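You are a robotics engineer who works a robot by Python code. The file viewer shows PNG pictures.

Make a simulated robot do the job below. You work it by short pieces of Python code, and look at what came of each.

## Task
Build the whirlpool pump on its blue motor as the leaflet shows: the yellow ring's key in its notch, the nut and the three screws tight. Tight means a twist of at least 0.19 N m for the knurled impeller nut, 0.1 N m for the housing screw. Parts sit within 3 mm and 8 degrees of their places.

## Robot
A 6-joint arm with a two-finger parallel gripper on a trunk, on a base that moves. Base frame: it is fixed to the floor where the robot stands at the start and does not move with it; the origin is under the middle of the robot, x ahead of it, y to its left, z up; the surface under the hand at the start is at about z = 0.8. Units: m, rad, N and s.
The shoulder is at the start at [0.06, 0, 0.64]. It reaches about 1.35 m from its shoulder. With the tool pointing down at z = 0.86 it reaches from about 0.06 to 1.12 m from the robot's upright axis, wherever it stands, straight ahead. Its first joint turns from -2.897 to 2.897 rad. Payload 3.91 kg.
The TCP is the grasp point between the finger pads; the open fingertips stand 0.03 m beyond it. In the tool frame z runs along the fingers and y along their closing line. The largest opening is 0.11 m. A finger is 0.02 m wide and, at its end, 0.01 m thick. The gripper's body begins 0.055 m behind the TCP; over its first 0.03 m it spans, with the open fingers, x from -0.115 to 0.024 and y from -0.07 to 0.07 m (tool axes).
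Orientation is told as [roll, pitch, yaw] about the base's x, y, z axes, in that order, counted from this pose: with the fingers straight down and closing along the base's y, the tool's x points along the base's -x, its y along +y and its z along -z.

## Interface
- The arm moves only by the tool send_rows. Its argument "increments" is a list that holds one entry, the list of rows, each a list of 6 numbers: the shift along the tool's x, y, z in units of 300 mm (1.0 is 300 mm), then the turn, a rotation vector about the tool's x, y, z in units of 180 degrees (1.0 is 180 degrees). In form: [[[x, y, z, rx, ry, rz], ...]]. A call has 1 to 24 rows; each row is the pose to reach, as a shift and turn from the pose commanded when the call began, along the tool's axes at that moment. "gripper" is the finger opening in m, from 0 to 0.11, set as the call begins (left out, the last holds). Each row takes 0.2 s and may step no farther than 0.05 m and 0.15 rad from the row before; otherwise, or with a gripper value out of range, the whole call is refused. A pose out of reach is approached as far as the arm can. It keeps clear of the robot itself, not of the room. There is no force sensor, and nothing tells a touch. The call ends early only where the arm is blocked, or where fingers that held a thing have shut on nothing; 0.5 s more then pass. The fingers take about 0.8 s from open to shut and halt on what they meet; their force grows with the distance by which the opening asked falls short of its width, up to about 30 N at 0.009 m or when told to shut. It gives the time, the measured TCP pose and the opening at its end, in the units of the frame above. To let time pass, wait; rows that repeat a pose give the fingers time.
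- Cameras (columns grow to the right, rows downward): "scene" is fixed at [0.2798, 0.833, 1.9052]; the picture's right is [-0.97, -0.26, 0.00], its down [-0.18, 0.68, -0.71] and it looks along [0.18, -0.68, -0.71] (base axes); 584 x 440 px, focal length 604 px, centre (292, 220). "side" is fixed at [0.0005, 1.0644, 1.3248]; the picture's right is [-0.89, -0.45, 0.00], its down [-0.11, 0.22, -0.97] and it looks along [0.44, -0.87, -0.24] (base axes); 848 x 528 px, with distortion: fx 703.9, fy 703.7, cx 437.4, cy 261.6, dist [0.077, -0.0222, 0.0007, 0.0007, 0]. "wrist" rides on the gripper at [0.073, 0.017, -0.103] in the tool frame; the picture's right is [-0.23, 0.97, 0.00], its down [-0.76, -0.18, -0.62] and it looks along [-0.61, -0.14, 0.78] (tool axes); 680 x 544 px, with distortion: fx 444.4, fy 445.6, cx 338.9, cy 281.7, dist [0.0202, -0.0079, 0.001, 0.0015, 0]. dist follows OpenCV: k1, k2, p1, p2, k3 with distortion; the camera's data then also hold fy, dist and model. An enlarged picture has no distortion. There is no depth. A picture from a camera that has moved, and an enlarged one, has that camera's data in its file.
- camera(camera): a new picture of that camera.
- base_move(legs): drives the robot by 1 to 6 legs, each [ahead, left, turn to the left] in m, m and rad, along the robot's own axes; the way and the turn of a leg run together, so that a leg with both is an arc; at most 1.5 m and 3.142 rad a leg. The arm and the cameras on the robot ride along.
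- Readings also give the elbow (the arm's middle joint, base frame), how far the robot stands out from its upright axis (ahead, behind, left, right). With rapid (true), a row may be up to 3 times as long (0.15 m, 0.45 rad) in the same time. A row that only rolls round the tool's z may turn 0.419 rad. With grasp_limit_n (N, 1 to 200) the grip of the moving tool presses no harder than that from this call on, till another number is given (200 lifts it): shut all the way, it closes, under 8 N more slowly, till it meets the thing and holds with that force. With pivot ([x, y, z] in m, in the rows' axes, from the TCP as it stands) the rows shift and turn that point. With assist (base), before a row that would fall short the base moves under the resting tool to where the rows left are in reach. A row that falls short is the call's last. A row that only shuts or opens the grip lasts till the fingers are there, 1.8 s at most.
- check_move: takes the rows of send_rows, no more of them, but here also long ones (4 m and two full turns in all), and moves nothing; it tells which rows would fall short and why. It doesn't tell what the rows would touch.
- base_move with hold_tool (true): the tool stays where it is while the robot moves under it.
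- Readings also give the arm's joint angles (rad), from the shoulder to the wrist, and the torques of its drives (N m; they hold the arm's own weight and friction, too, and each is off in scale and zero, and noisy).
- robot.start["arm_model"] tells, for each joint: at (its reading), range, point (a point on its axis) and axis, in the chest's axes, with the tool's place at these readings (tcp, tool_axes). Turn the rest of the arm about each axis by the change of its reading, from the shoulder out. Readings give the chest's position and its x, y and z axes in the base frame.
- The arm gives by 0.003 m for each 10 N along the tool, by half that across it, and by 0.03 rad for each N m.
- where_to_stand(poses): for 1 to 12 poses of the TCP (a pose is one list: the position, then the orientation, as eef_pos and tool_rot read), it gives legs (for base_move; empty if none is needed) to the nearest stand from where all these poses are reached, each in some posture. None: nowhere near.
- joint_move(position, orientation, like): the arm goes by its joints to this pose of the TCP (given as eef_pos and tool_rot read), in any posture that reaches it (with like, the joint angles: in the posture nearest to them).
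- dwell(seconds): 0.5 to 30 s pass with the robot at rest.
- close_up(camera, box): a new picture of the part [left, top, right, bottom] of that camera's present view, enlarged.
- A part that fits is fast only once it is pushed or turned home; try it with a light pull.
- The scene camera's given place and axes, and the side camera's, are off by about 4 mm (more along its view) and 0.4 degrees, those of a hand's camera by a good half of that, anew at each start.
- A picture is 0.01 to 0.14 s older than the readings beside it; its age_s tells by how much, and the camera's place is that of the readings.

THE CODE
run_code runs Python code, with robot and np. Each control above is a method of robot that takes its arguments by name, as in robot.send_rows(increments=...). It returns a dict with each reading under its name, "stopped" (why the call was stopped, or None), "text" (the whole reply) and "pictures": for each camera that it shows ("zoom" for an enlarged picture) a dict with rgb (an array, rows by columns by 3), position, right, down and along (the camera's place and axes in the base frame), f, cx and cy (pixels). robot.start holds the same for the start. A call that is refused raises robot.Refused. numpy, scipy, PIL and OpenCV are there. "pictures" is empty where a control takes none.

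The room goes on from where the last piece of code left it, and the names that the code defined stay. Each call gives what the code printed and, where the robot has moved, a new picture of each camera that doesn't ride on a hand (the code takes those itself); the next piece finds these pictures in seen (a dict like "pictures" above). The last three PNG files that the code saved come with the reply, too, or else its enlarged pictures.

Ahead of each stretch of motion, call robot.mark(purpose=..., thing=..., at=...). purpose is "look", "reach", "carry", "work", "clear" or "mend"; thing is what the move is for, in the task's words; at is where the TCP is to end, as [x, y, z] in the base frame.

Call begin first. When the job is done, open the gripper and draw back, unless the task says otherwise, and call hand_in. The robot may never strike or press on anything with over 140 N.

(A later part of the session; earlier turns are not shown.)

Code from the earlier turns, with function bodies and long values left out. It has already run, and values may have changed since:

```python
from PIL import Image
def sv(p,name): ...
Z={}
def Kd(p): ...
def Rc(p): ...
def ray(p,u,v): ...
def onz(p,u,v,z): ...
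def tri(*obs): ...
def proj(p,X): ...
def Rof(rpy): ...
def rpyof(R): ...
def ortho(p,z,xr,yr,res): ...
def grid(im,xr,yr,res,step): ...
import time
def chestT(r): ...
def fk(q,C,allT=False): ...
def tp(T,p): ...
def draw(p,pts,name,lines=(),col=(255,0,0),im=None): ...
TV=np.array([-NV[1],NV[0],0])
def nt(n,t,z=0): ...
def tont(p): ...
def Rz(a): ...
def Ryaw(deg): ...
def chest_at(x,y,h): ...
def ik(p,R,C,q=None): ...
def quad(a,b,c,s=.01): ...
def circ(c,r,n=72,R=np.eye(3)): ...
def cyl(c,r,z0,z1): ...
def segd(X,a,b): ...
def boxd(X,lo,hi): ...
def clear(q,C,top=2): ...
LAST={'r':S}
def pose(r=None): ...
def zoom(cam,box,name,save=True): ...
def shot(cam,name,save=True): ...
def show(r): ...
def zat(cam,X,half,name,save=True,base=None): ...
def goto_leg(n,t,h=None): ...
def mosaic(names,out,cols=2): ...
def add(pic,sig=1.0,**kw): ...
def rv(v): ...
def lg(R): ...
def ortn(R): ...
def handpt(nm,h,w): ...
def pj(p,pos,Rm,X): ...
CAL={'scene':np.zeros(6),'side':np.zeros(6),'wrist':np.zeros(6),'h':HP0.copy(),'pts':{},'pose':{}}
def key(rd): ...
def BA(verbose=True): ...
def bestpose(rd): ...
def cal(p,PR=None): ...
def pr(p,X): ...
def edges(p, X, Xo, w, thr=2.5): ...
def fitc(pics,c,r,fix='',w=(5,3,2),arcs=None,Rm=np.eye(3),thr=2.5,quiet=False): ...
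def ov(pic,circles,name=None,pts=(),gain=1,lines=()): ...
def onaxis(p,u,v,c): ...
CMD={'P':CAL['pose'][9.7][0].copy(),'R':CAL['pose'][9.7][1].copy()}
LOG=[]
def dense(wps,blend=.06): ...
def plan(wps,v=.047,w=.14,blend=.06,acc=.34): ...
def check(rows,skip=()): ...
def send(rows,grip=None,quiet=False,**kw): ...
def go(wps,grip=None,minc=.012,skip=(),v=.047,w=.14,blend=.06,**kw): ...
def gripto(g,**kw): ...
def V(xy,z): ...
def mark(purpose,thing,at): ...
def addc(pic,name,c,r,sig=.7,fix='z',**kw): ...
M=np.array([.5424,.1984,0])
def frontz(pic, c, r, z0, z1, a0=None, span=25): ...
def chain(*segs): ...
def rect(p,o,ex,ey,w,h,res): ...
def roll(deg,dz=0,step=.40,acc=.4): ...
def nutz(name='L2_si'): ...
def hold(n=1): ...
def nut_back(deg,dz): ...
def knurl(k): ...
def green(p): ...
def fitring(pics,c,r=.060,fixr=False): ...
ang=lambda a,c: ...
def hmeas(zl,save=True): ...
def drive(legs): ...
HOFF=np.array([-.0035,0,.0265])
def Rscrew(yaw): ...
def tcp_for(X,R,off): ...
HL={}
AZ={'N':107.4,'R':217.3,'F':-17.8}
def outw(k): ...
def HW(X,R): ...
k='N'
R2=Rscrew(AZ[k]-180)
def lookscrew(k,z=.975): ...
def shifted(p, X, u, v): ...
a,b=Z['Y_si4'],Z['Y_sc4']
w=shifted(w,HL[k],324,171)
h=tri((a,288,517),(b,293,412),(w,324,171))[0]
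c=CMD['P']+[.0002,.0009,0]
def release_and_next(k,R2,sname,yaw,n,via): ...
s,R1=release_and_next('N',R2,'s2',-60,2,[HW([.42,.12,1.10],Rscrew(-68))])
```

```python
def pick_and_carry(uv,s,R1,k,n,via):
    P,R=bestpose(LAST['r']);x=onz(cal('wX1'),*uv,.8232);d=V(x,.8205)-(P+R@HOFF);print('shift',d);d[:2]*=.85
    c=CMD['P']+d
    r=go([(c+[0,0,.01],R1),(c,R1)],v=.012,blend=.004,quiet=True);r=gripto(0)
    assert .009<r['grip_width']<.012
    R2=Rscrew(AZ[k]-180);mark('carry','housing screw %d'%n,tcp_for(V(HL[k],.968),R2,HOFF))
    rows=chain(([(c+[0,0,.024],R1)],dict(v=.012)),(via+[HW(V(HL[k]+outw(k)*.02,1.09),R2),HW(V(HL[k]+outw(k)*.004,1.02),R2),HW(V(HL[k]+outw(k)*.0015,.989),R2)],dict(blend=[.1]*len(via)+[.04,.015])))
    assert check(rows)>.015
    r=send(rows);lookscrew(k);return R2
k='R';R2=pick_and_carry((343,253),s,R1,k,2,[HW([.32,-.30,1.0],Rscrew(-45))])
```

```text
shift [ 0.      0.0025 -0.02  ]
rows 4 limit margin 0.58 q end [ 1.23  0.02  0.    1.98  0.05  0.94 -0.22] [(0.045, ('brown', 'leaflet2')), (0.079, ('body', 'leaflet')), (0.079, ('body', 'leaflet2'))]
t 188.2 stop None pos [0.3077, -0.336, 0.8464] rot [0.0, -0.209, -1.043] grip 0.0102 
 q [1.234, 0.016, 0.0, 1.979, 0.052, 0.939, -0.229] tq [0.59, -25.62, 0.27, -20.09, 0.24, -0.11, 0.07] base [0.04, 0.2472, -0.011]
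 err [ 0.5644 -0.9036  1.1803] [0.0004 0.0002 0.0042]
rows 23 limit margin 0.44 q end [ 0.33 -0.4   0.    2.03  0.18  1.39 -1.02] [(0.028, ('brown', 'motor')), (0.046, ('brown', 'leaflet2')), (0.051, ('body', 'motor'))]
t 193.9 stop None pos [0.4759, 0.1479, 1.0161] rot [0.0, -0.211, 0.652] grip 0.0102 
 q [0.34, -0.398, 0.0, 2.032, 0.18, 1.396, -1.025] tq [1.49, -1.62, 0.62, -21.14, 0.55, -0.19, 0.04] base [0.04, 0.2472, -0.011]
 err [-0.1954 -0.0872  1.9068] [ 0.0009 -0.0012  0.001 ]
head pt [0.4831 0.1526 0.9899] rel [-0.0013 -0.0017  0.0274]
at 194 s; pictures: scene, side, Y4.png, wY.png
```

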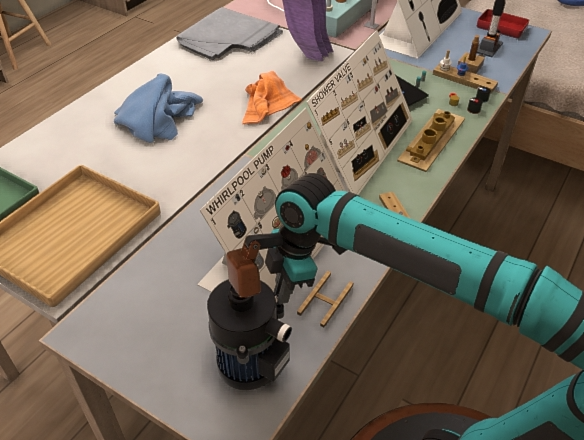

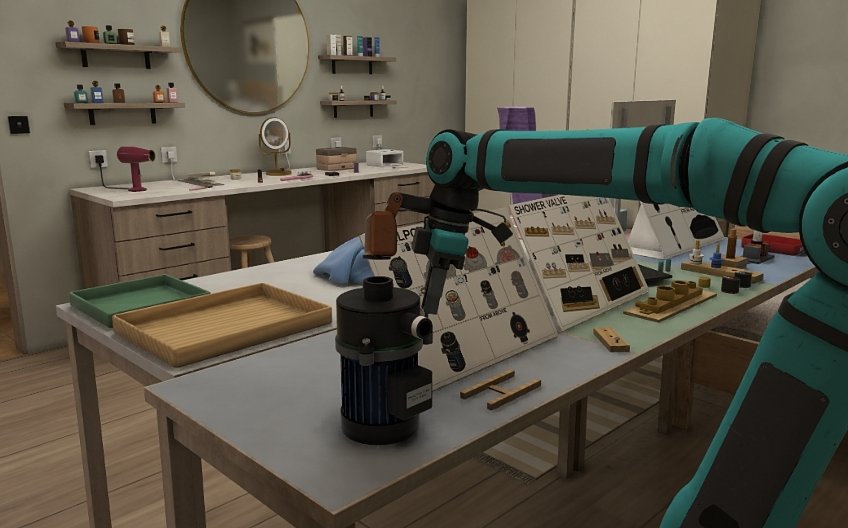

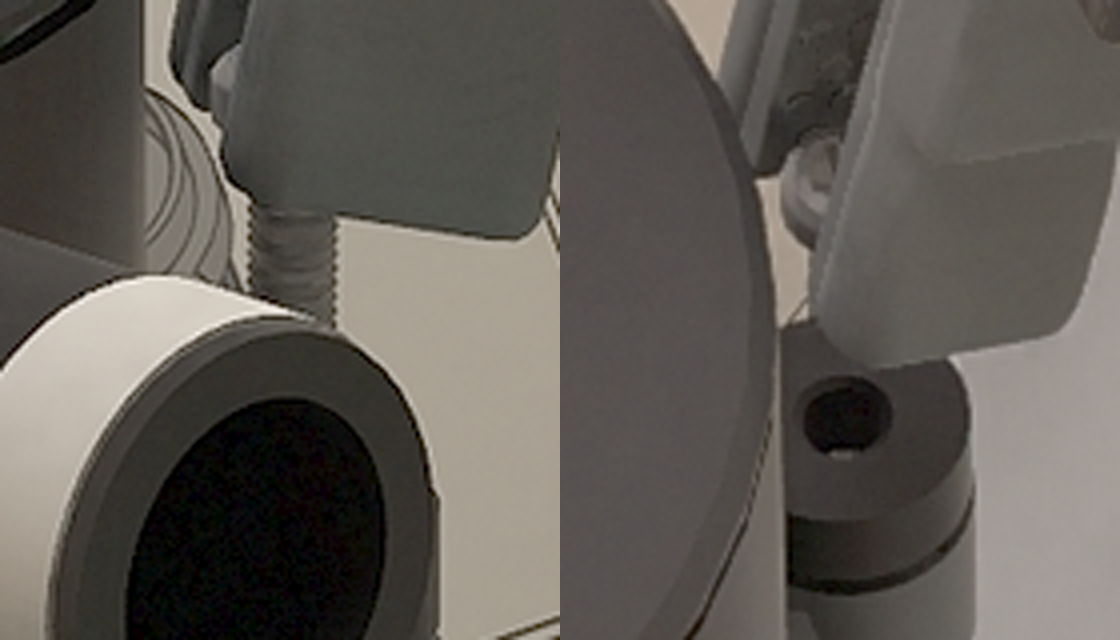

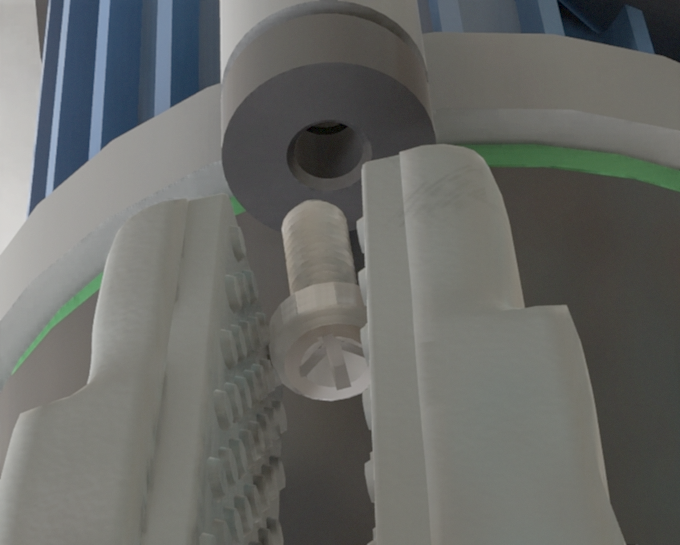

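```python
a,b=Z['Y_si4'],Z['Y_sc4'];print(onz(b,288,416,.9625)-HL[k],onz(cal('wY'),329,155,.9625)-HL[k])
w=shifted(cal('wY'),HL[k],329,155)
for z in(.971,.972,.973):
    t=onz(w,314,222,z);h=onz(w,326,361,z+.0202);print(z,(t-HL[k])*1000,(h-HL[k])*1000,pr(a,t+(h-t)*.25),pr(b,h))
```

```text
[-0.0003 -0.0001  0.    ] [-0.0004  0.0002  0.    ]
0.971 [ 2.0156 -1.1154  8.5   ] [ 1.1186 -1.3488 28.7   ] [265.5209 296.8914] [270.3238 181.9422]
0.972 [ 1.3054 -1.4846  9.5   ] [ 0.2833 -1.7852 29.7   ] [278.3092 282.3231] [281.7079 172.1658]
0.973 [ 0.5951 -1.8538 10.5   ] [-0.552  -2.2215 30.7   ] [291.103  267.7485] [293.1031 162.3798]
at 194 s; pictures: none, as the robot has not moved
```

```python
def insert(k,tipoff,rot,n):
    tip=HL[k]+tipoff;Rr=rv(rot);R2=Rr@CMD['R'];c=tip+Rr@(CMD['P']-tip)-V(tipoff,0)*.85
    dz=tipoff[2]+.0116+.0012
    mark('carry','housing screw %d'%n,c-[0,0,dz])
    r=go([(c+[0,0,-.004],R2),(c-[0,0,dz],R2)],v=.005,blend=.002,minc=.001);lookscrew(k,.968);return R2
R2=insert(k,np.array([.0005,-.0019,.0104]),[-.008,.03,0],2)
```

```text
rows 8 limit margin 0.5 q end [ 0.32 -0.38  0.    2.07  0.16  1.37 -1.01] [(0.003, ('brown', 'motor')), (0.035, ('body', 'motor')), (0.082, ('fl', 'motor'))]
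t 195.7 stop None pos [0.4768, 0.1505, 0.9934] rot [0.012, -0.181, 0.649] grip 0.0102 
 q [0.325, -0.389, 0.0, 2.061, 0.161, 1.379, -1.011] tq [0.92, -0.84, 0.39, -18.44, 0.32, 0.02, 0.06] base [0.04, 0.2472, -0.011]
 err [-0.1135  0.5663  2.1274] [ 0.0002 -0.0002  0.0003]
head pt [0.4837 0.1554 0.9677] rel [-0.0007  0.0011  0.0052]
at 196 s; pictures: scene, side, Y4.png, wY.png
```

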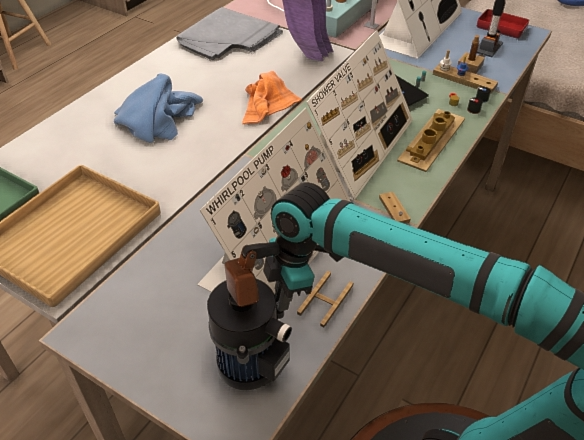

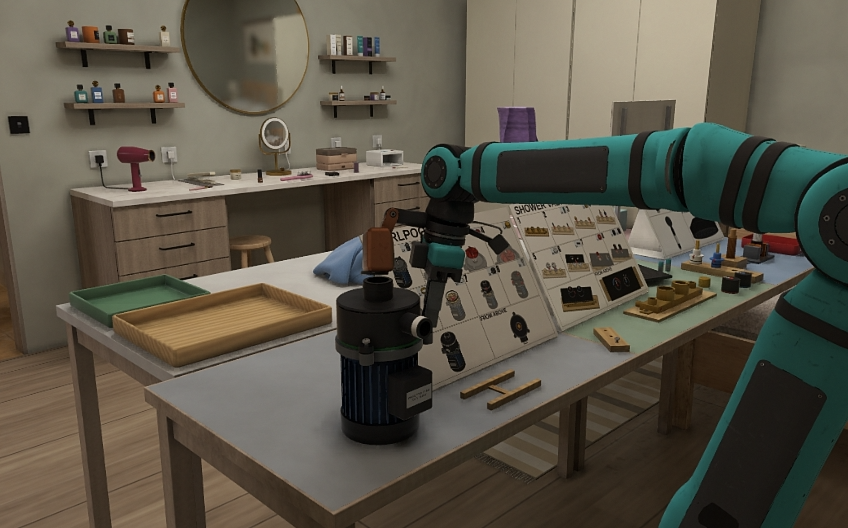

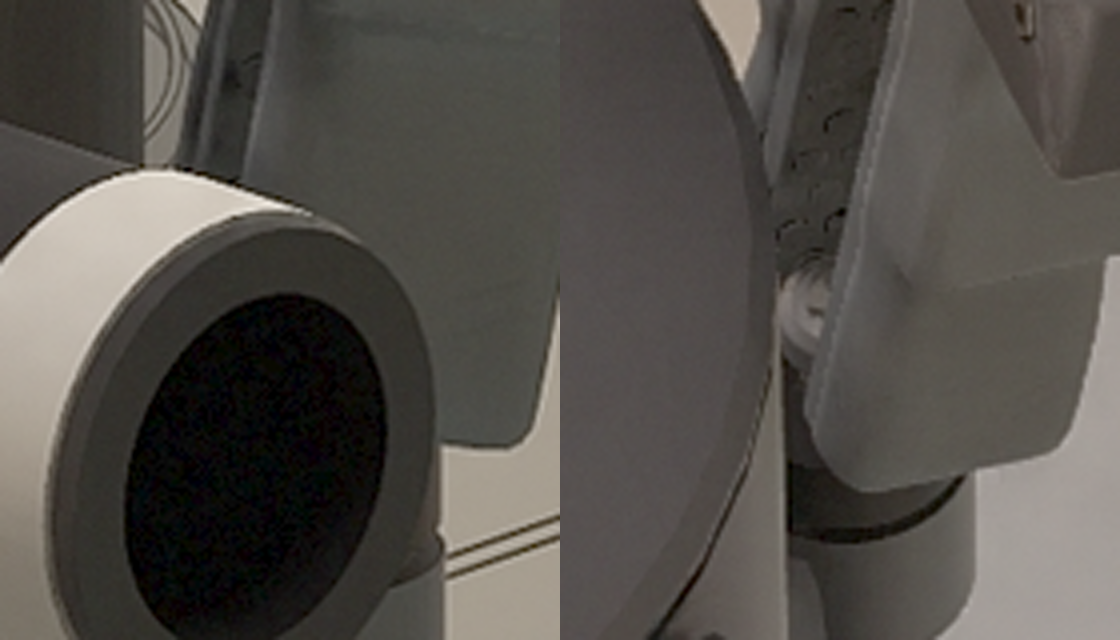

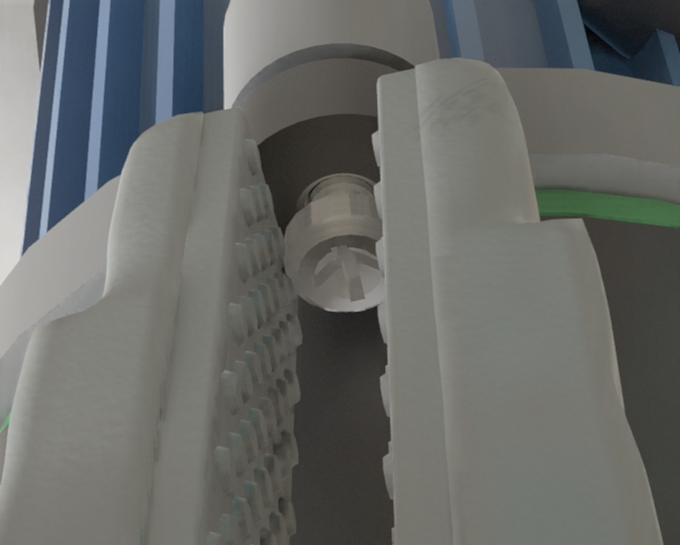

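```python
s,R1=release_and_next('R',R2,'s3',70,3,[])
```

```text
rows 18 limit margin 0.4 q end [ 1.28  0.11  0.    1.84  0.12  1.36 -2.55] [(0.098, ('body', 'leaflet2')), (0.102, ('body', 'leaflet')), (0.114, ('body', 'table'))]
rows 16 limit margin 0.4 q end [ 1.28  0.11  0.    1.84  0.12  1.36 -2.55] [(0.096, ('brown', 'motor')), (0.098, ('body', 'leaflet2')), (0.102, ('body', 'leaflet'))]
t 201.0 stop None pos [0.2896, -0.3242, 0.8652] rot [-0.003, -0.212, 1.22] grip 0.024 
 q [1.286, 0.101, 0.0, 1.843, 0.129, 1.368, -2.553] tq [0.59, -31.22, 0.4, -19.77, 0.37, 0.4, 0.09] base [0.04, 0.2472, -0.011]
 err [ 0.0317 -0.4234  0.0068] [ 0.0014 -0.0036 -0.0024]
[ 0.2928 -0.3162  0.8403] [337.7292 243.1041]
at 201 s; pictures: scene, side, wX1.png, V_si.png, V_sc.png
```

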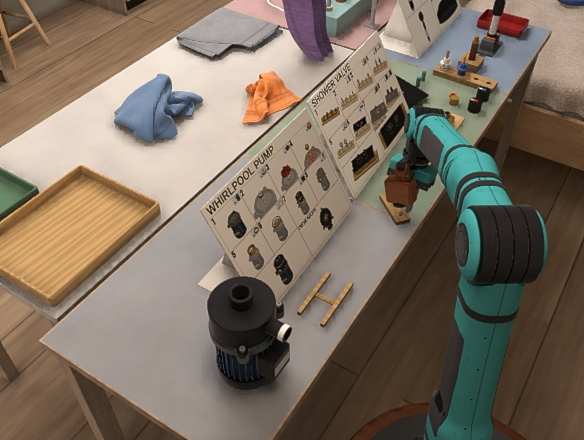

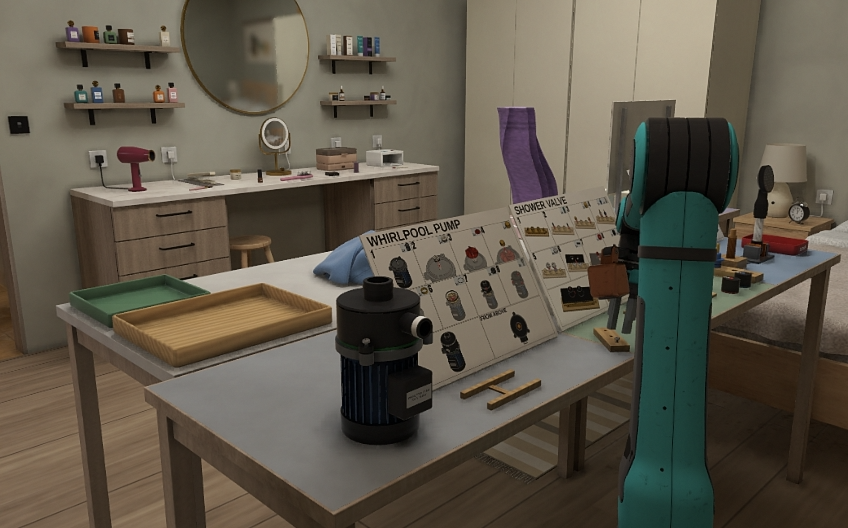

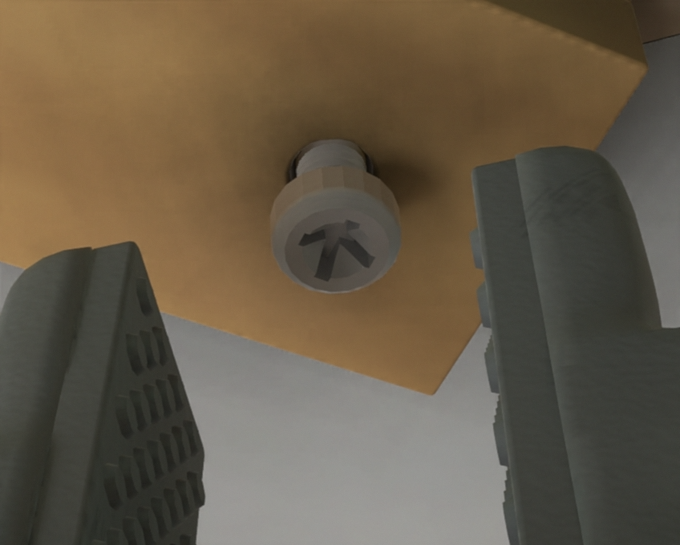

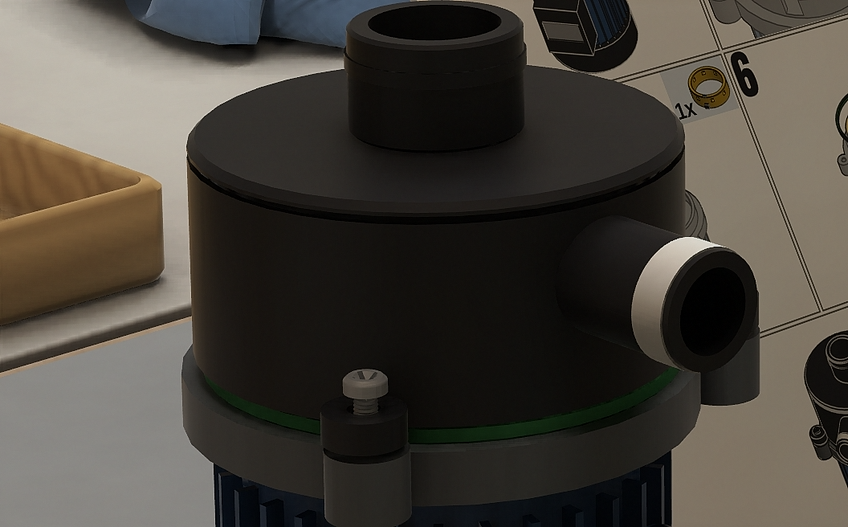

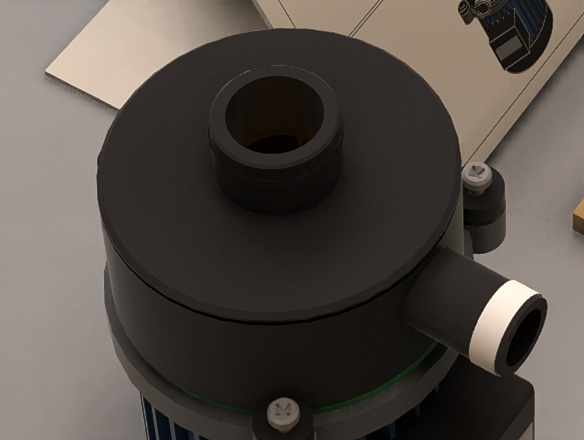

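```python
C=chestT(LAST['r'])
for yw in(162.2,158,155):
    q,e=ik(*HW(V(HL['F'],.968),Rscrew(yw)),C,[.1,-.1,0,1.8,0,1.6,-2.8]);print(yw,q.round(2),clear(q,C,4))
    q,e=ik(*HW(V(HL['F']+outw('F')*.02,1.09),Rscrew(yw)),C,[.1,-.1,0,1.8,0,1.6,-2.8]);print(yw,q.round(2),clear(q,C,2))
```

```text
162.2 [ 0.14 -0.05  0.    1.78  0.03  1.62 -2.98] [(0.007, 'brown', 'motor'), (0.039, 'body', 'motor'), (0.052, 'body', 'leaflet'), (0.064, 'cam', 'leaflet')]
162.2 [ 0.14 -0.    0.    1.51  0.03  1.84 -2.98] [(0.109, 'body', 'leaflet'), (0.13, 'brown', 'motor')]
158 [ 0.14 -0.05  0.    1.78  0.05  1.62 -2.92] [(0.007, 'brown', 'motor'), (0.038, 'body', 'motor'), (0.054, 'body', 'leaflet'), (0.056, 'cam', 'leaflet')]
158 [ 0.15 -0.01  0.    1.51  0.05  1.84 -2.91] [(0.11, 'body', 'leaflet'), (0.13, 'brown', 'motor')]
155 [ 0.15 -0.05  0.    1.78  0.05  1.61 -2.87] [(0.007, 'brown', 'motor'), (0.038, 'body', 'motor'), (0.05, 'cam', 'leaflet'), (0.055, 'body', 'leaflet')]
155 [ 0.15 -0.01  0.    1.51  0.06  1.84 -2.86] [(0.112, 'body', 'leaflet'), (0.13, 'brown', 'motor')]
at 201 s; pictures: none, as the robot has not moved
```

```python
k='F';AZ['F']=337.
R2=pick_and_carry((337,247),s,R1,k,3,[HW([.31,-.27,1.0],Rscrew(76)),HW([.45,.06,1.10],Rscrew(125))])
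```

```text
shift [ 0.      0.001  -0.0198]
rows 4 limit margin 0.45 q end [ 1.28  0.11  0.    1.87  0.12  1.33 -2.55] [(0.088, ('body', 'leaflet2')), (0.093, ('body', 'leaflet')), (0.094, ('body', 'table'))]
t 203.7 stop None pos [0.2904, -0.3233, 0.8459] rot [0.0, -0.215, 1.221] grip 0.0099 
 q [1.285, 0.112, 0.0, 1.868, 0.129, 1.335, -2.557] tq [1.49, -30.7, 0.74, -19.92, 0.25, 0.41, 0.06] base [0.04, 0.2472, -0.011]
 err [ 0.7992 -0.3972  0.5144] [ 0.0052 -0.0019 -0.0007]
rows 25 limit margin 0.1 q end [ 0.15 -0.05  0.    1.74  0.05  1.65 -2.9 ] [(0.028, ('brown', 'motor')), (0.051, ('body', 'motor')), (0.057, ('cam', 'leaflet'))]
t 208.6 stop None pos [0.4556, 0.0288, 1.1069] rot [-0.005, -0.208, 2.142] grip 0.0099 
 q [0.583, -0.232, 0.0, 1.737, 0.091, 1.824, -2.721] tq [0.93, -11.51, 0.31, -19.87, 0.29, 0.39, 0.05] base [0.04, 0.2472, -0.011]
 err [-166.5038 -143.1234   92.7068] [ 0.0029 -0.0043 -0.5992]
head pt [0.4513 0.0362 1.0816] rel [-0.1612 -0.1398  0.1191]
at 209 s; pictures: scene, side, Y4.png, wY.png
```

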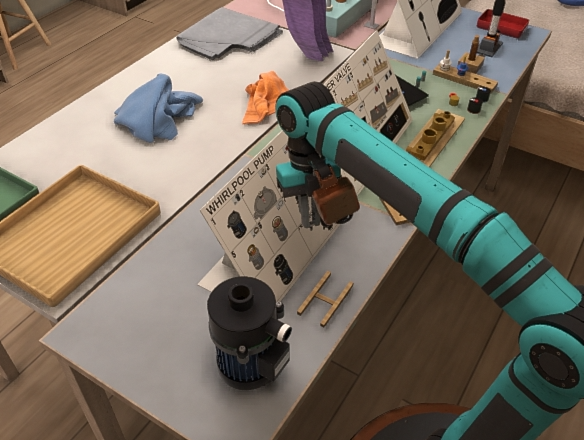

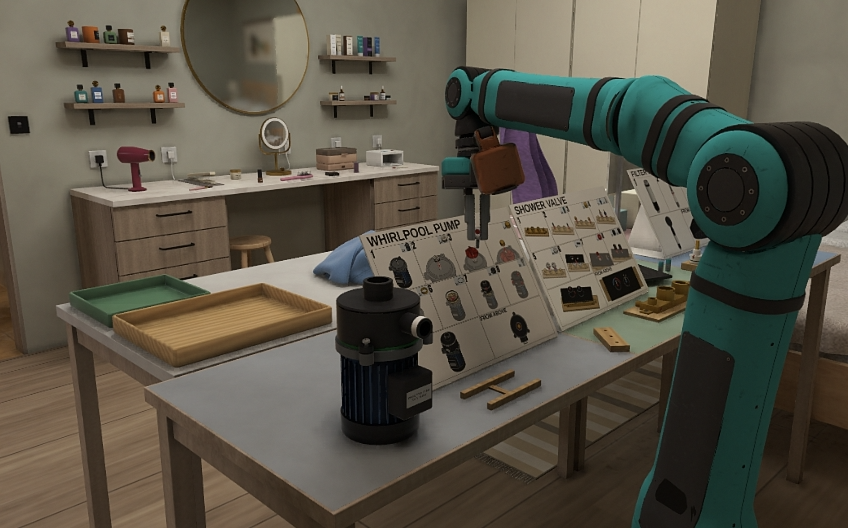

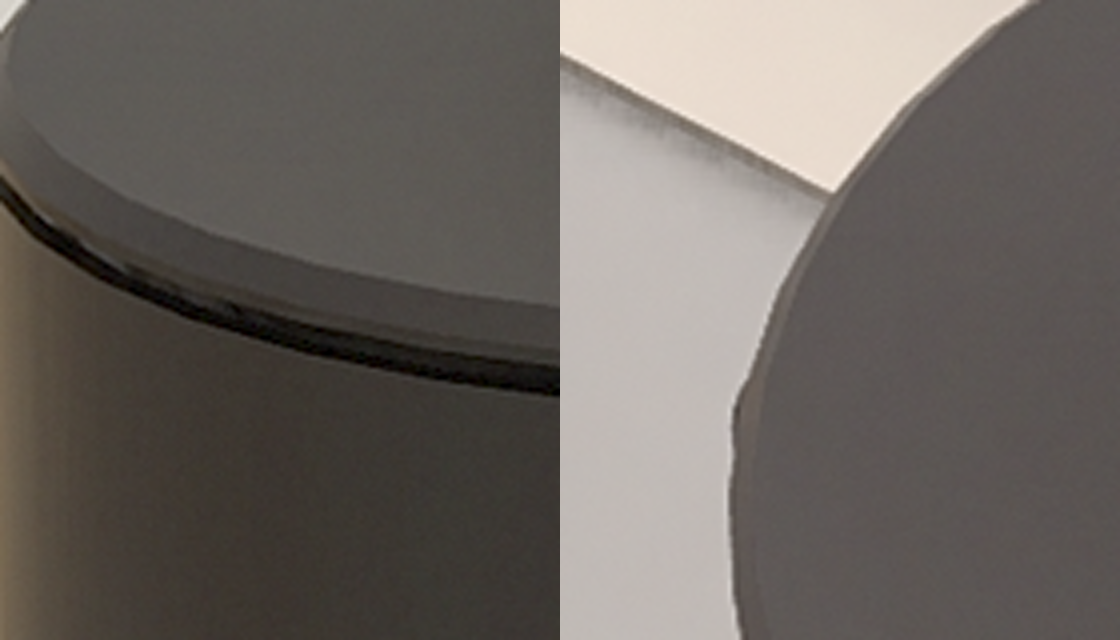

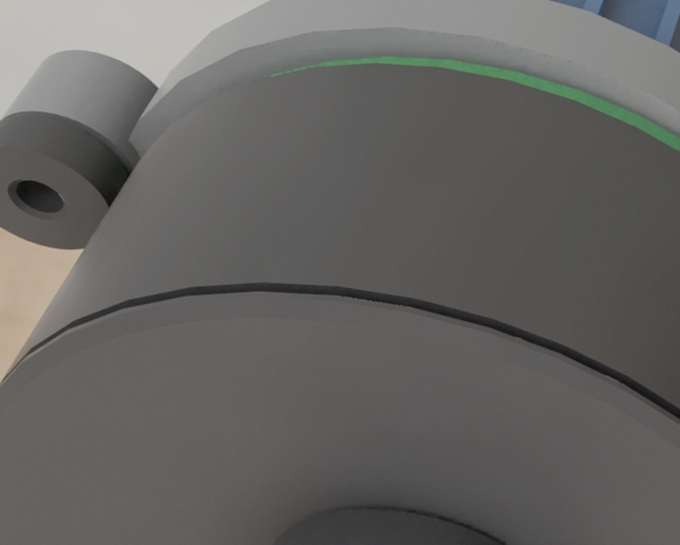

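```python
print(LAST['r']['text'])
P,R=bestpose(LAST['r']);CMD['P']=P-[0,0,.001];CMD['R']=R
def incs(rows,P0=None,R0_=None):
    P0=CMD['P'] if P0 is None else P0;R0_=CMD['R'] if R0_ is None else R0_
    return [[float(x) for x in np.r_[R0_.T@(P-P0)/.3,lg(R0_.T@R)/np.pi]] for P,R in rows]
def cm(rows):
    idx=np.unique(np.linspace(0,len(rows)-1,min(24,len(rows))).round().astype(int))
    r=robot.check_move(increments=[incs([rows[i] for i in idx])]);return r
rows=plan([HW(V(HL[k]+outw(k)*.02,1.09),R2),HW(V(HL[k]+outw(k)*.004,1.02),R2),HW(V(HL[k]+outw(k)*.0015,.989),R2)],blend=[.04,.015])
x=cm(rows);print({a:b for a,b in x.items()})
Rv=Ryaw(150)@rv([0,np.radians(-2),0])
rows=plan([HW([.54,.13,1.085],Ryaw(138)@rv([0,np.radians(-2),0])),HW(V(HL[k]+outw(k)*.025,1.07),Ryaw(155)@rv([0,np.radians(-6),0])),HW(V(HL[k]+outw(k)*.005,1.02),R2),HW(V(HL[k]+outw(k)*.0015,.989),R2)],blend=[.04,.03,.015])
check(rows);x=cm(rows);print({a:b for a,b in x.items()})
print(onz(cal('wY'),37,197,.9625))
```

```text
clock: 208.6
eef_pos: [0.4556, 0.0288, 1.1069]
tool_rot: [-0.005, -0.208, 2.142]
grip_width: 0.0099
joint angles: [0.583, -0.232, 0.0, 1.737, 0.091, 1.824, -2.721]
joint torques: [0.93, -11.51, 0.31, -19.87, 0.29, 0.39, 0.05]
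elbow: [0.0263, 0.2974, 1.2264]
joints allow a turn about the tool's z of: [5.411, 0.0]
robot x, y, heading: [0.04, 0.2472, -0.011]
stands out: [0.5, 0.305, 0.305, 0.328]
chest position: [0.103, 0.2462, 0.6392]
chest axes: [[0.9999, -0.0121, -0.0017], [0.0121, 0.9999, 0.0005], [0.0017, -0.0005, 1.0]]
{'stopped': None, 'text': "would fall short: row 3, 4, 5, 6, 7 (row 3: the arm would meet the robot's body; short by 0.018 m and 0.052 rad; another posture of the arm reaches the last pose; with assist the robot looks for a place from which the rows are in reach)", 'would fall short': "row 3, 4, 5, 6, 7 (row 3: the arm would meet the robot's body; short by 0.018 m and 0.052 rad; another posture of the arm reaches the last pose; with assist the robot looks for a place from which the rows are in reach)", 'pictures': {}}
rows 9 limit margin 0.1 q end [ 0.15 -0.05  0.    1.74  0.05  1.65 -2.9 ] [(0.028, ('brown', 'motor')), (0.051, ('body', 'motor')), (0.057, ('cam', 'leaflet'))]
{'stopped': None, 'text': 'every row is in reach', 'every row is in reach': '', 'pictures': {}}
[0.6121 0.1739 0.9625]
at 209 s; pictures: scene, side
```

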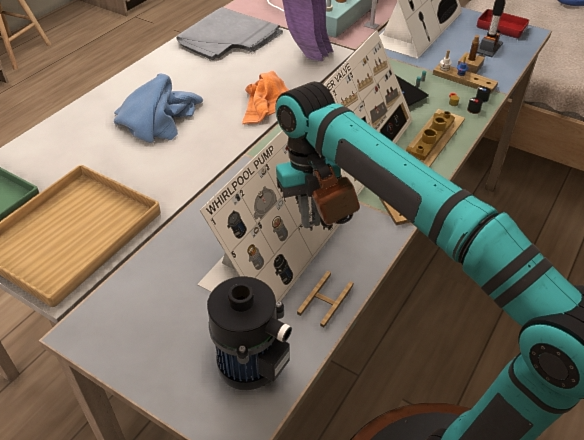

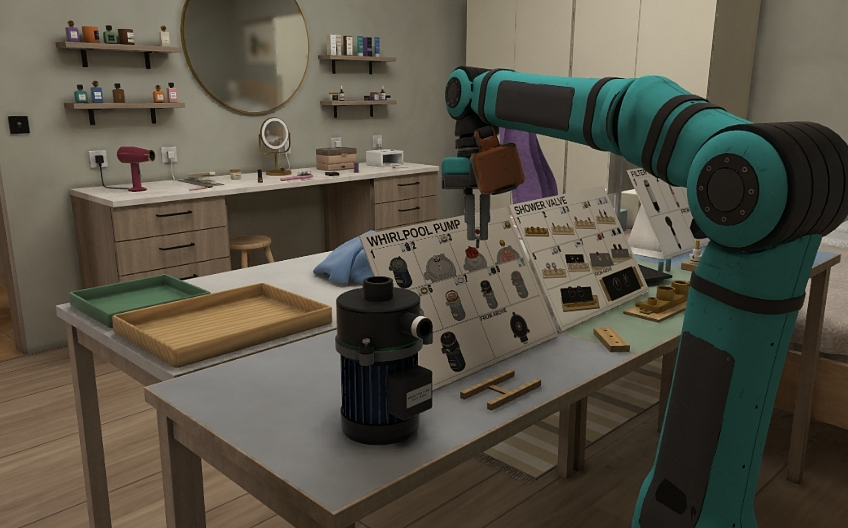

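```python
def send(rows,grip=None,quiet=False,**kw):
    if len(rows)>3:
        x=cm(rows) if len(rows)<=24 else cm(rows)
        assert 'would fall short' not in x,x['text']
    n=-(-len(rows)//24);m=-(-len(rows)//n)
    for i in range(0,len(rows),m):
        ch=rows[i:i+m];a=dict(kw)
        if grip is not None and i==0:a['gripper']=float(grip)
        r=robot.send_rows(increments=[incs(ch)],**a);LAST['r']=r;CMD['P'],CMD['R']=ch[-1][0].copy(),ch[-1][1].copy();LOG.append((r['clock'],CMD['P'],CMD['R'],*pose(r),r['stopped']))
        r.pop('pictures',None);P,R=pose(r)
        if r['stopped'] or np.linalg.norm(P-CMD['P'])>.014 or np.linalg.norm(lg(R@CMD['R'].T))>.05 or 'short' in r['text']:
            print(r['text']);raise RuntimeError('move did not finish')
    if not quiet:
        show(r);print(' err',(P-CMD['P'])*1000,lg(R@CMD['R'].T))
    return r
mark('carry','housing screw 3',tcp_for(V(HL[k],.968),R2,HOFF))
r=go([HW([.54,.13,1.085],Ryaw(138)@rv([0,np.radians(-2),0])),HW(V(HL[k]+outw(k)*.025,1.07),Ryaw(155)@rv([0,np.radians(-6),0])),HW(V(HL[k]+outw(k)*.008,1.028),R2)],blend=[.04,.03])
time.sleep(.4);zat('wrist',V(HL[k],.99),90,'wY');P,R=bestpose(r);print(P+R@HOFF-HL[k],P-CMD['P'],lg(R@CMD['R'].T))
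```

```text
rows 9 limit margin 0.1 q end [ 0.15 -0.04  0.    1.66  0.05  1.73 -2.9 ] [(0.067, ('brown', 'motor')), (0.074, ('body', 'leaflet')), (0.08, ('cam', 'leaflet'))]
t 211.2 stop None pos [0.6276, 0.1703, 1.0545] rot [0.004, -0.21, 2.741] grip 0.0099 
 q [0.15, -0.042, 0.0, 1.656, 0.047, 1.728, -2.899] tq [1.25, -22.27, 0.38, -20.51, 0.13, 0.36, 0.01] base [0.04, 0.2473, -0.011]
 err [-0.4871  0.9163  1.3068] [-0.0034  0.002   0.0017]
[ 0.0073 -0.0026  0.066 ] [0.0001 0.0006 0.0005] [-0.0035  0.0027  0.0016]
at 211 s; pictures: scene, side, wY.png
```

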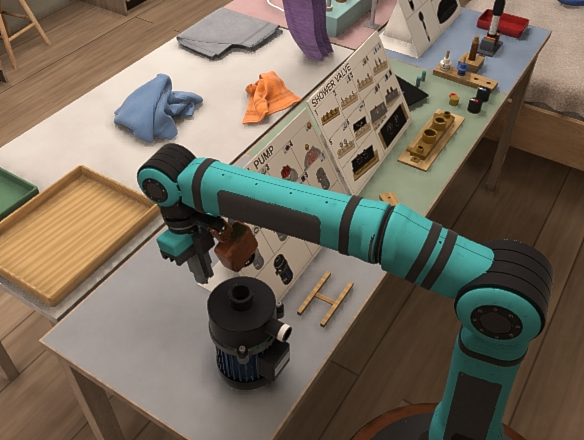

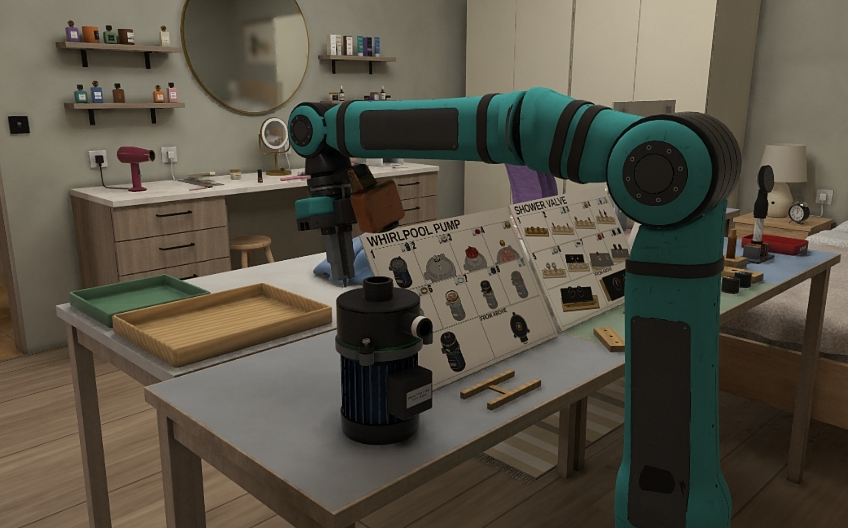

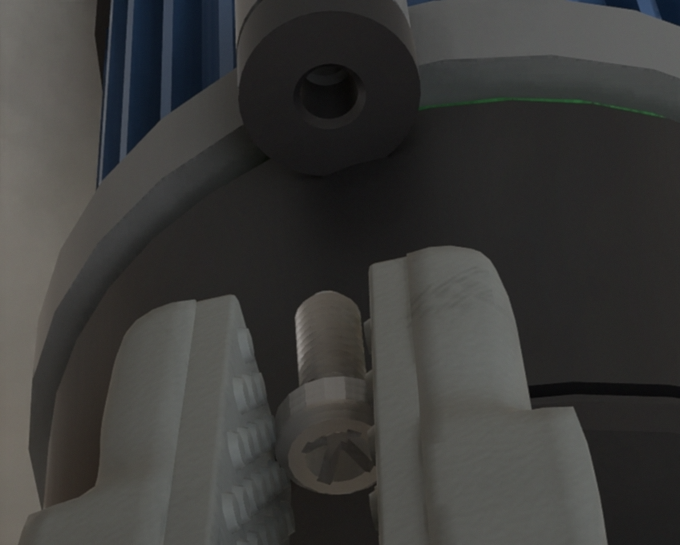

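```python
w=cal('wY');hF=onz(w,329,96,.9625);X=P+R@HOFF;t=onz(w,328,312,X[2]-.0175);h=onz(w,334,455,X[2]+.0027);print(hF,t-X,h-X)
HL['F']=(hF+HL['F'])/2
r=go([HW(V(HL[k]+outw(k)*.003,1.01),R2),HW(V(HL[k]+outw(k)*.0008,.989),R2)],v=.02,blend=.008)
time.sleep(.4);zat('wrist',V(HL[k],.975),90,'wY',False);Image.fromarray((255*(np.asarray(Z['wY']['rgb'])/255)**.6).astype(np.uint8)).save('wY.png');P,R=bestpose(r);print(P+R@HOFF-HL[k])
```

```text
[0.612  0.1757 0.9625] [-0.0005  0.0002 -0.0175] [0.0004 0.0002 0.0027]
rows 5 limit margin 0.1 q end [ 0.15 -0.05  0.    1.74  0.05  1.65 -2.9 ] [(0.028, ('brown', 'motor')), (0.051, ('body', 'motor')), (0.057, ('cam', 'leaflet'))]
t 212.6 stop None pos [0.6198, 0.1731, 1.0136] rot [0.004, -0.21, 2.741] grip 0.0099 
 q [0.148, -0.056, 0.0, 1.742, 0.047, 1.656, -2.901] tq [1.26, -22.26, 0.3, -20.08, 0.22, 0.4, 0.07] base [0.04, 0.2472, -0.011]
 err [-1.4204  1.0394 -0.5932] [-0.0034  0.002   0.0017]
[-0.0007  0.0004  0.0268]
at 213 s; pictures: scene, side, wY.png
```

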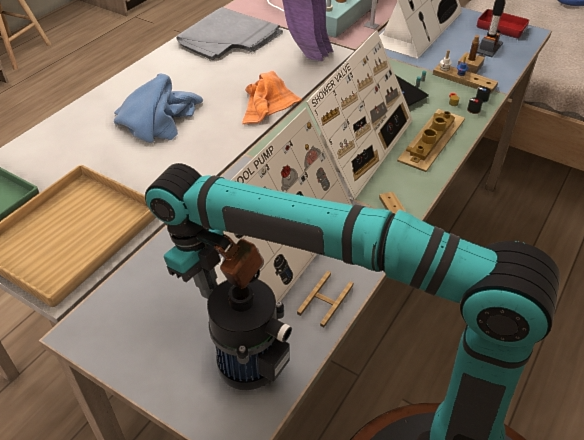

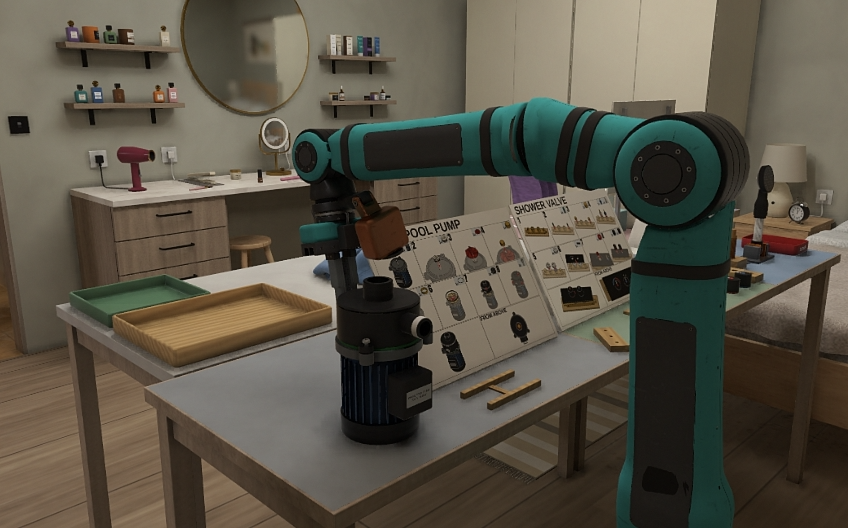

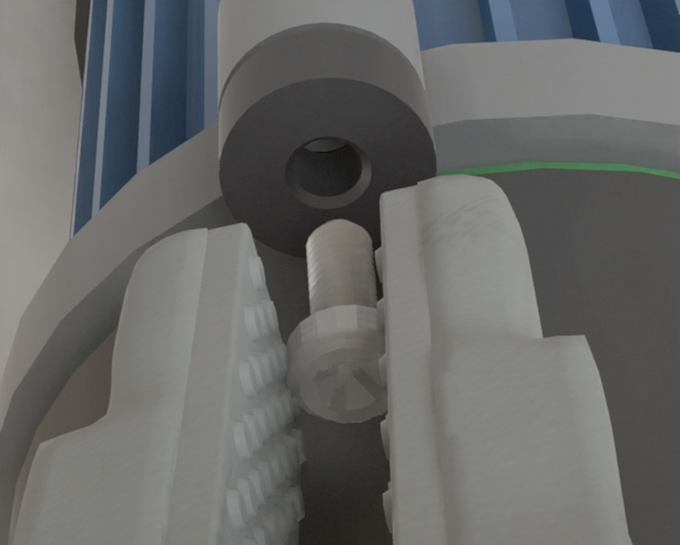

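```python
w=cal('wY');hF=onz(w,328,173,.9625);X=P+R@HOFF;t=onz(w,339,240,X[2]-.0175);h=onz(w,345,383,X[2]+.0027);print(hF,t-hF,h-hF)
R2=insert(k,t-hF,[0,-.02,0],3)
```

```text
[0.6122 0.1764 0.9625] [-0.001  -0.      0.0093] [-0.0002  0.      0.0295]
rows 7 limit margin 0.09 q end [ 0.15 -0.06  0.    1.78  0.05  1.6  -2.91] [(0.004, ('brown', 'motor')), (0.037, ('body', 'motor')), (0.053, ('cam', 'leaflet'))]
t 214.3 stop None pos [0.6191, 0.1721, 0.9939] rot [-0.009, -0.195, 2.743] grip 0.0099 
 q [0.152, -0.059, 0.0, 1.782, 0.054, 1.604, -2.908] tq [2.11, -18.92, 0.11, -18.42, -0.17, 0.25, 0.08] base [0.04, 0.2473, -0.011]
 err [-2.1102  0.0156  1.6221] [0.0025 0.0033 0.0011]
head pt [0.6119 0.1752 0.9681] rel [-0.0003 -0.0006  0.0056]
at 214 s; pictures: scene, side, Y4.png, wY.png
```

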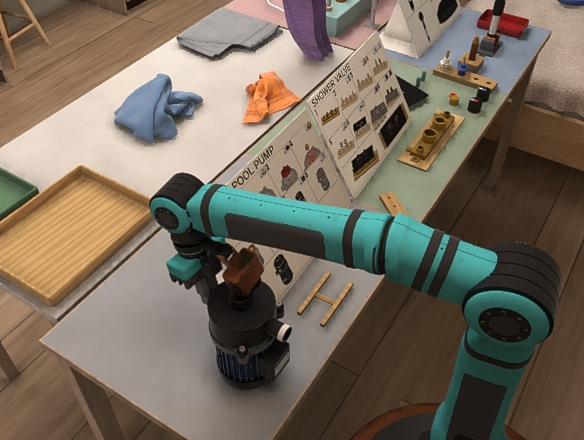

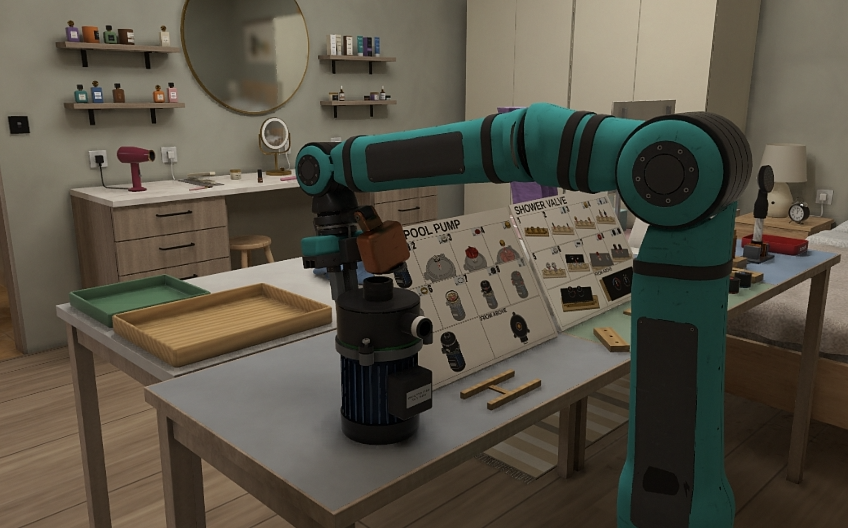

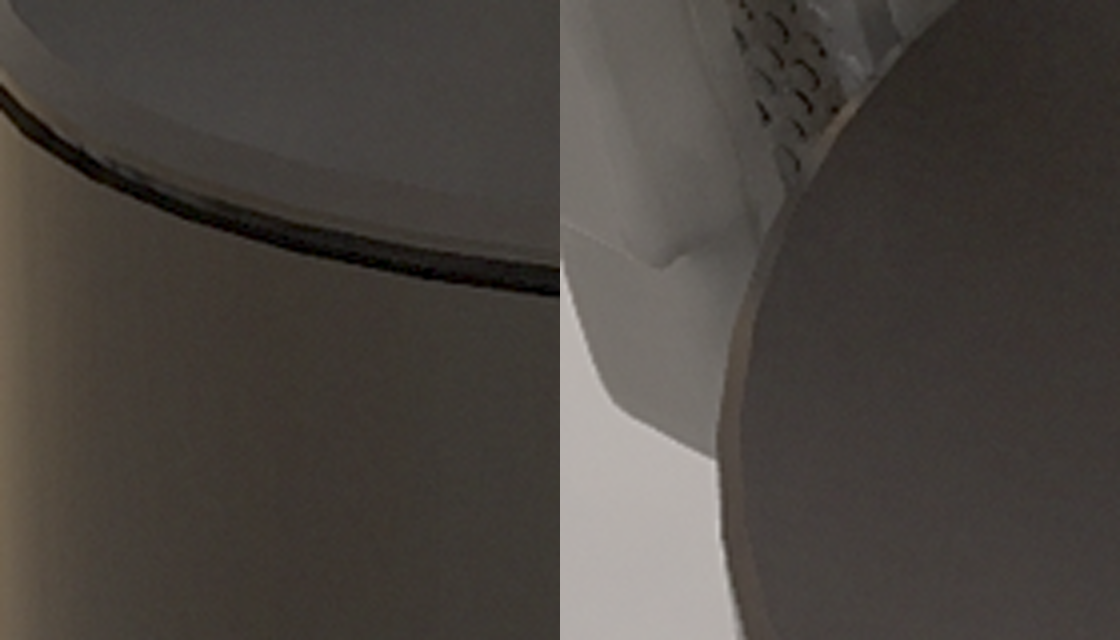

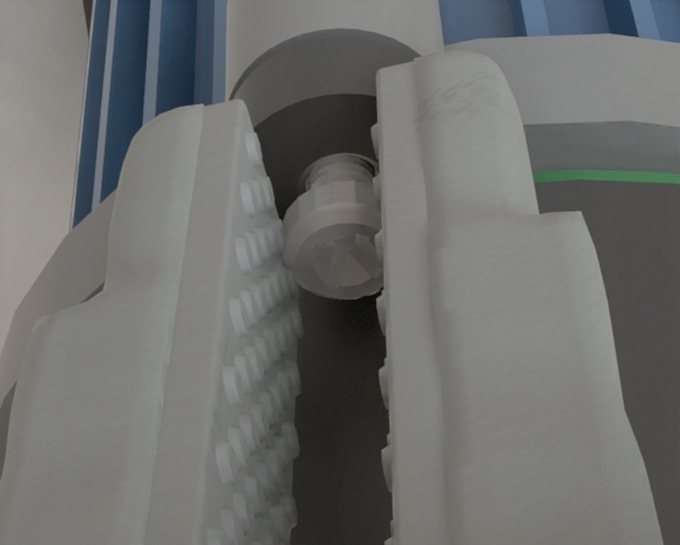

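```python
X=CMD['P']+CMD['R']@HOFF
mark('clear','housing screw 3',[.61,.17,1.17])
send([(CMD['P']+[0,0,.002],R2)]*2,.024,quiet=True)
time.sleep(.3);zat('wrist',V(HL[k],.97),90,'wY')
r=go([HW(V(X+outw(k)*.006,1.01),R2),HW(V(X+outw(k)*.018,1.07),Ryaw(150)@rv([0,np.radians(-5),0])),([.61,.17,1.17],Ryaw(0))],blend=[.02,.03],minc=.001)
x,y,h=r['robot x, y, heading']
l1=goto_leg(-.04,.51);d=Rz(-h)@TV*.6126;l3=Rz(-(h-1.571))@(nt(.71,.84)-nt(.35,.90))
mark('reach','screwdriver',[.703,-.385,.832])
r=drive([l1,[float(d[0]),float(d[1]),-1.571],[float(l3[0]),float(l3[1]),0.]])
time.sleep(.4);shot('wrist','wZ');zat('wrist',[.705,-.30,.81],90,'wZ1')
P,R=bestpose(LAST['r']);CMD['P']=P-[0,0,.0005];CMD['R']=rv(.5*lg(R@CMD['R'].T))@CMD['R']
```

```text
rows 24 limit margin 0.1 q end [ 0.14 -0.11  0.    1.5   0.    1.75 -0.15] [(0.022, ('brown', 'motor')), (0.048, ('body', 'motor')), (0.056, ('cam', 'leaflet'))]
t 220.3 stop None pos [0.6111, 0.1722, 1.1694] rot [0.001, 0.003, 0.0] grip 0.0237 
 q [0.136, -0.112, 0.0, 1.504, 0.002, 1.747, -0.15] tq [0.97, -18.33, 0.23, -20.54, 0.17, 0.02, 0.02] base [0.04, 0.2472, -0.011]
 err [ 1.1  2.2 -0.6] [ 0.001  0.003 -0.   ]
t 228.1 stop None pos [0.8573, 0.0432, 1.1699] rot [-0.001, 0.003, -1.561] grip 0.0237 
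 q [0.136, -0.112, 0.0, 1.504, 0.0, 1.749, -0.15] tq [0.52, -18.35, 0.43, -20.4, 0.2, 0.02, 0.11] base [0.9262, 0.6106, -1.575]
[0.7128 0.85  ]  err [ 4.4243  3.1115 -0.1   ] [0.003 0.001 0.003]
at 228 s; pictures: scene, side, wY.png, wZ.png, wZ1.png
```

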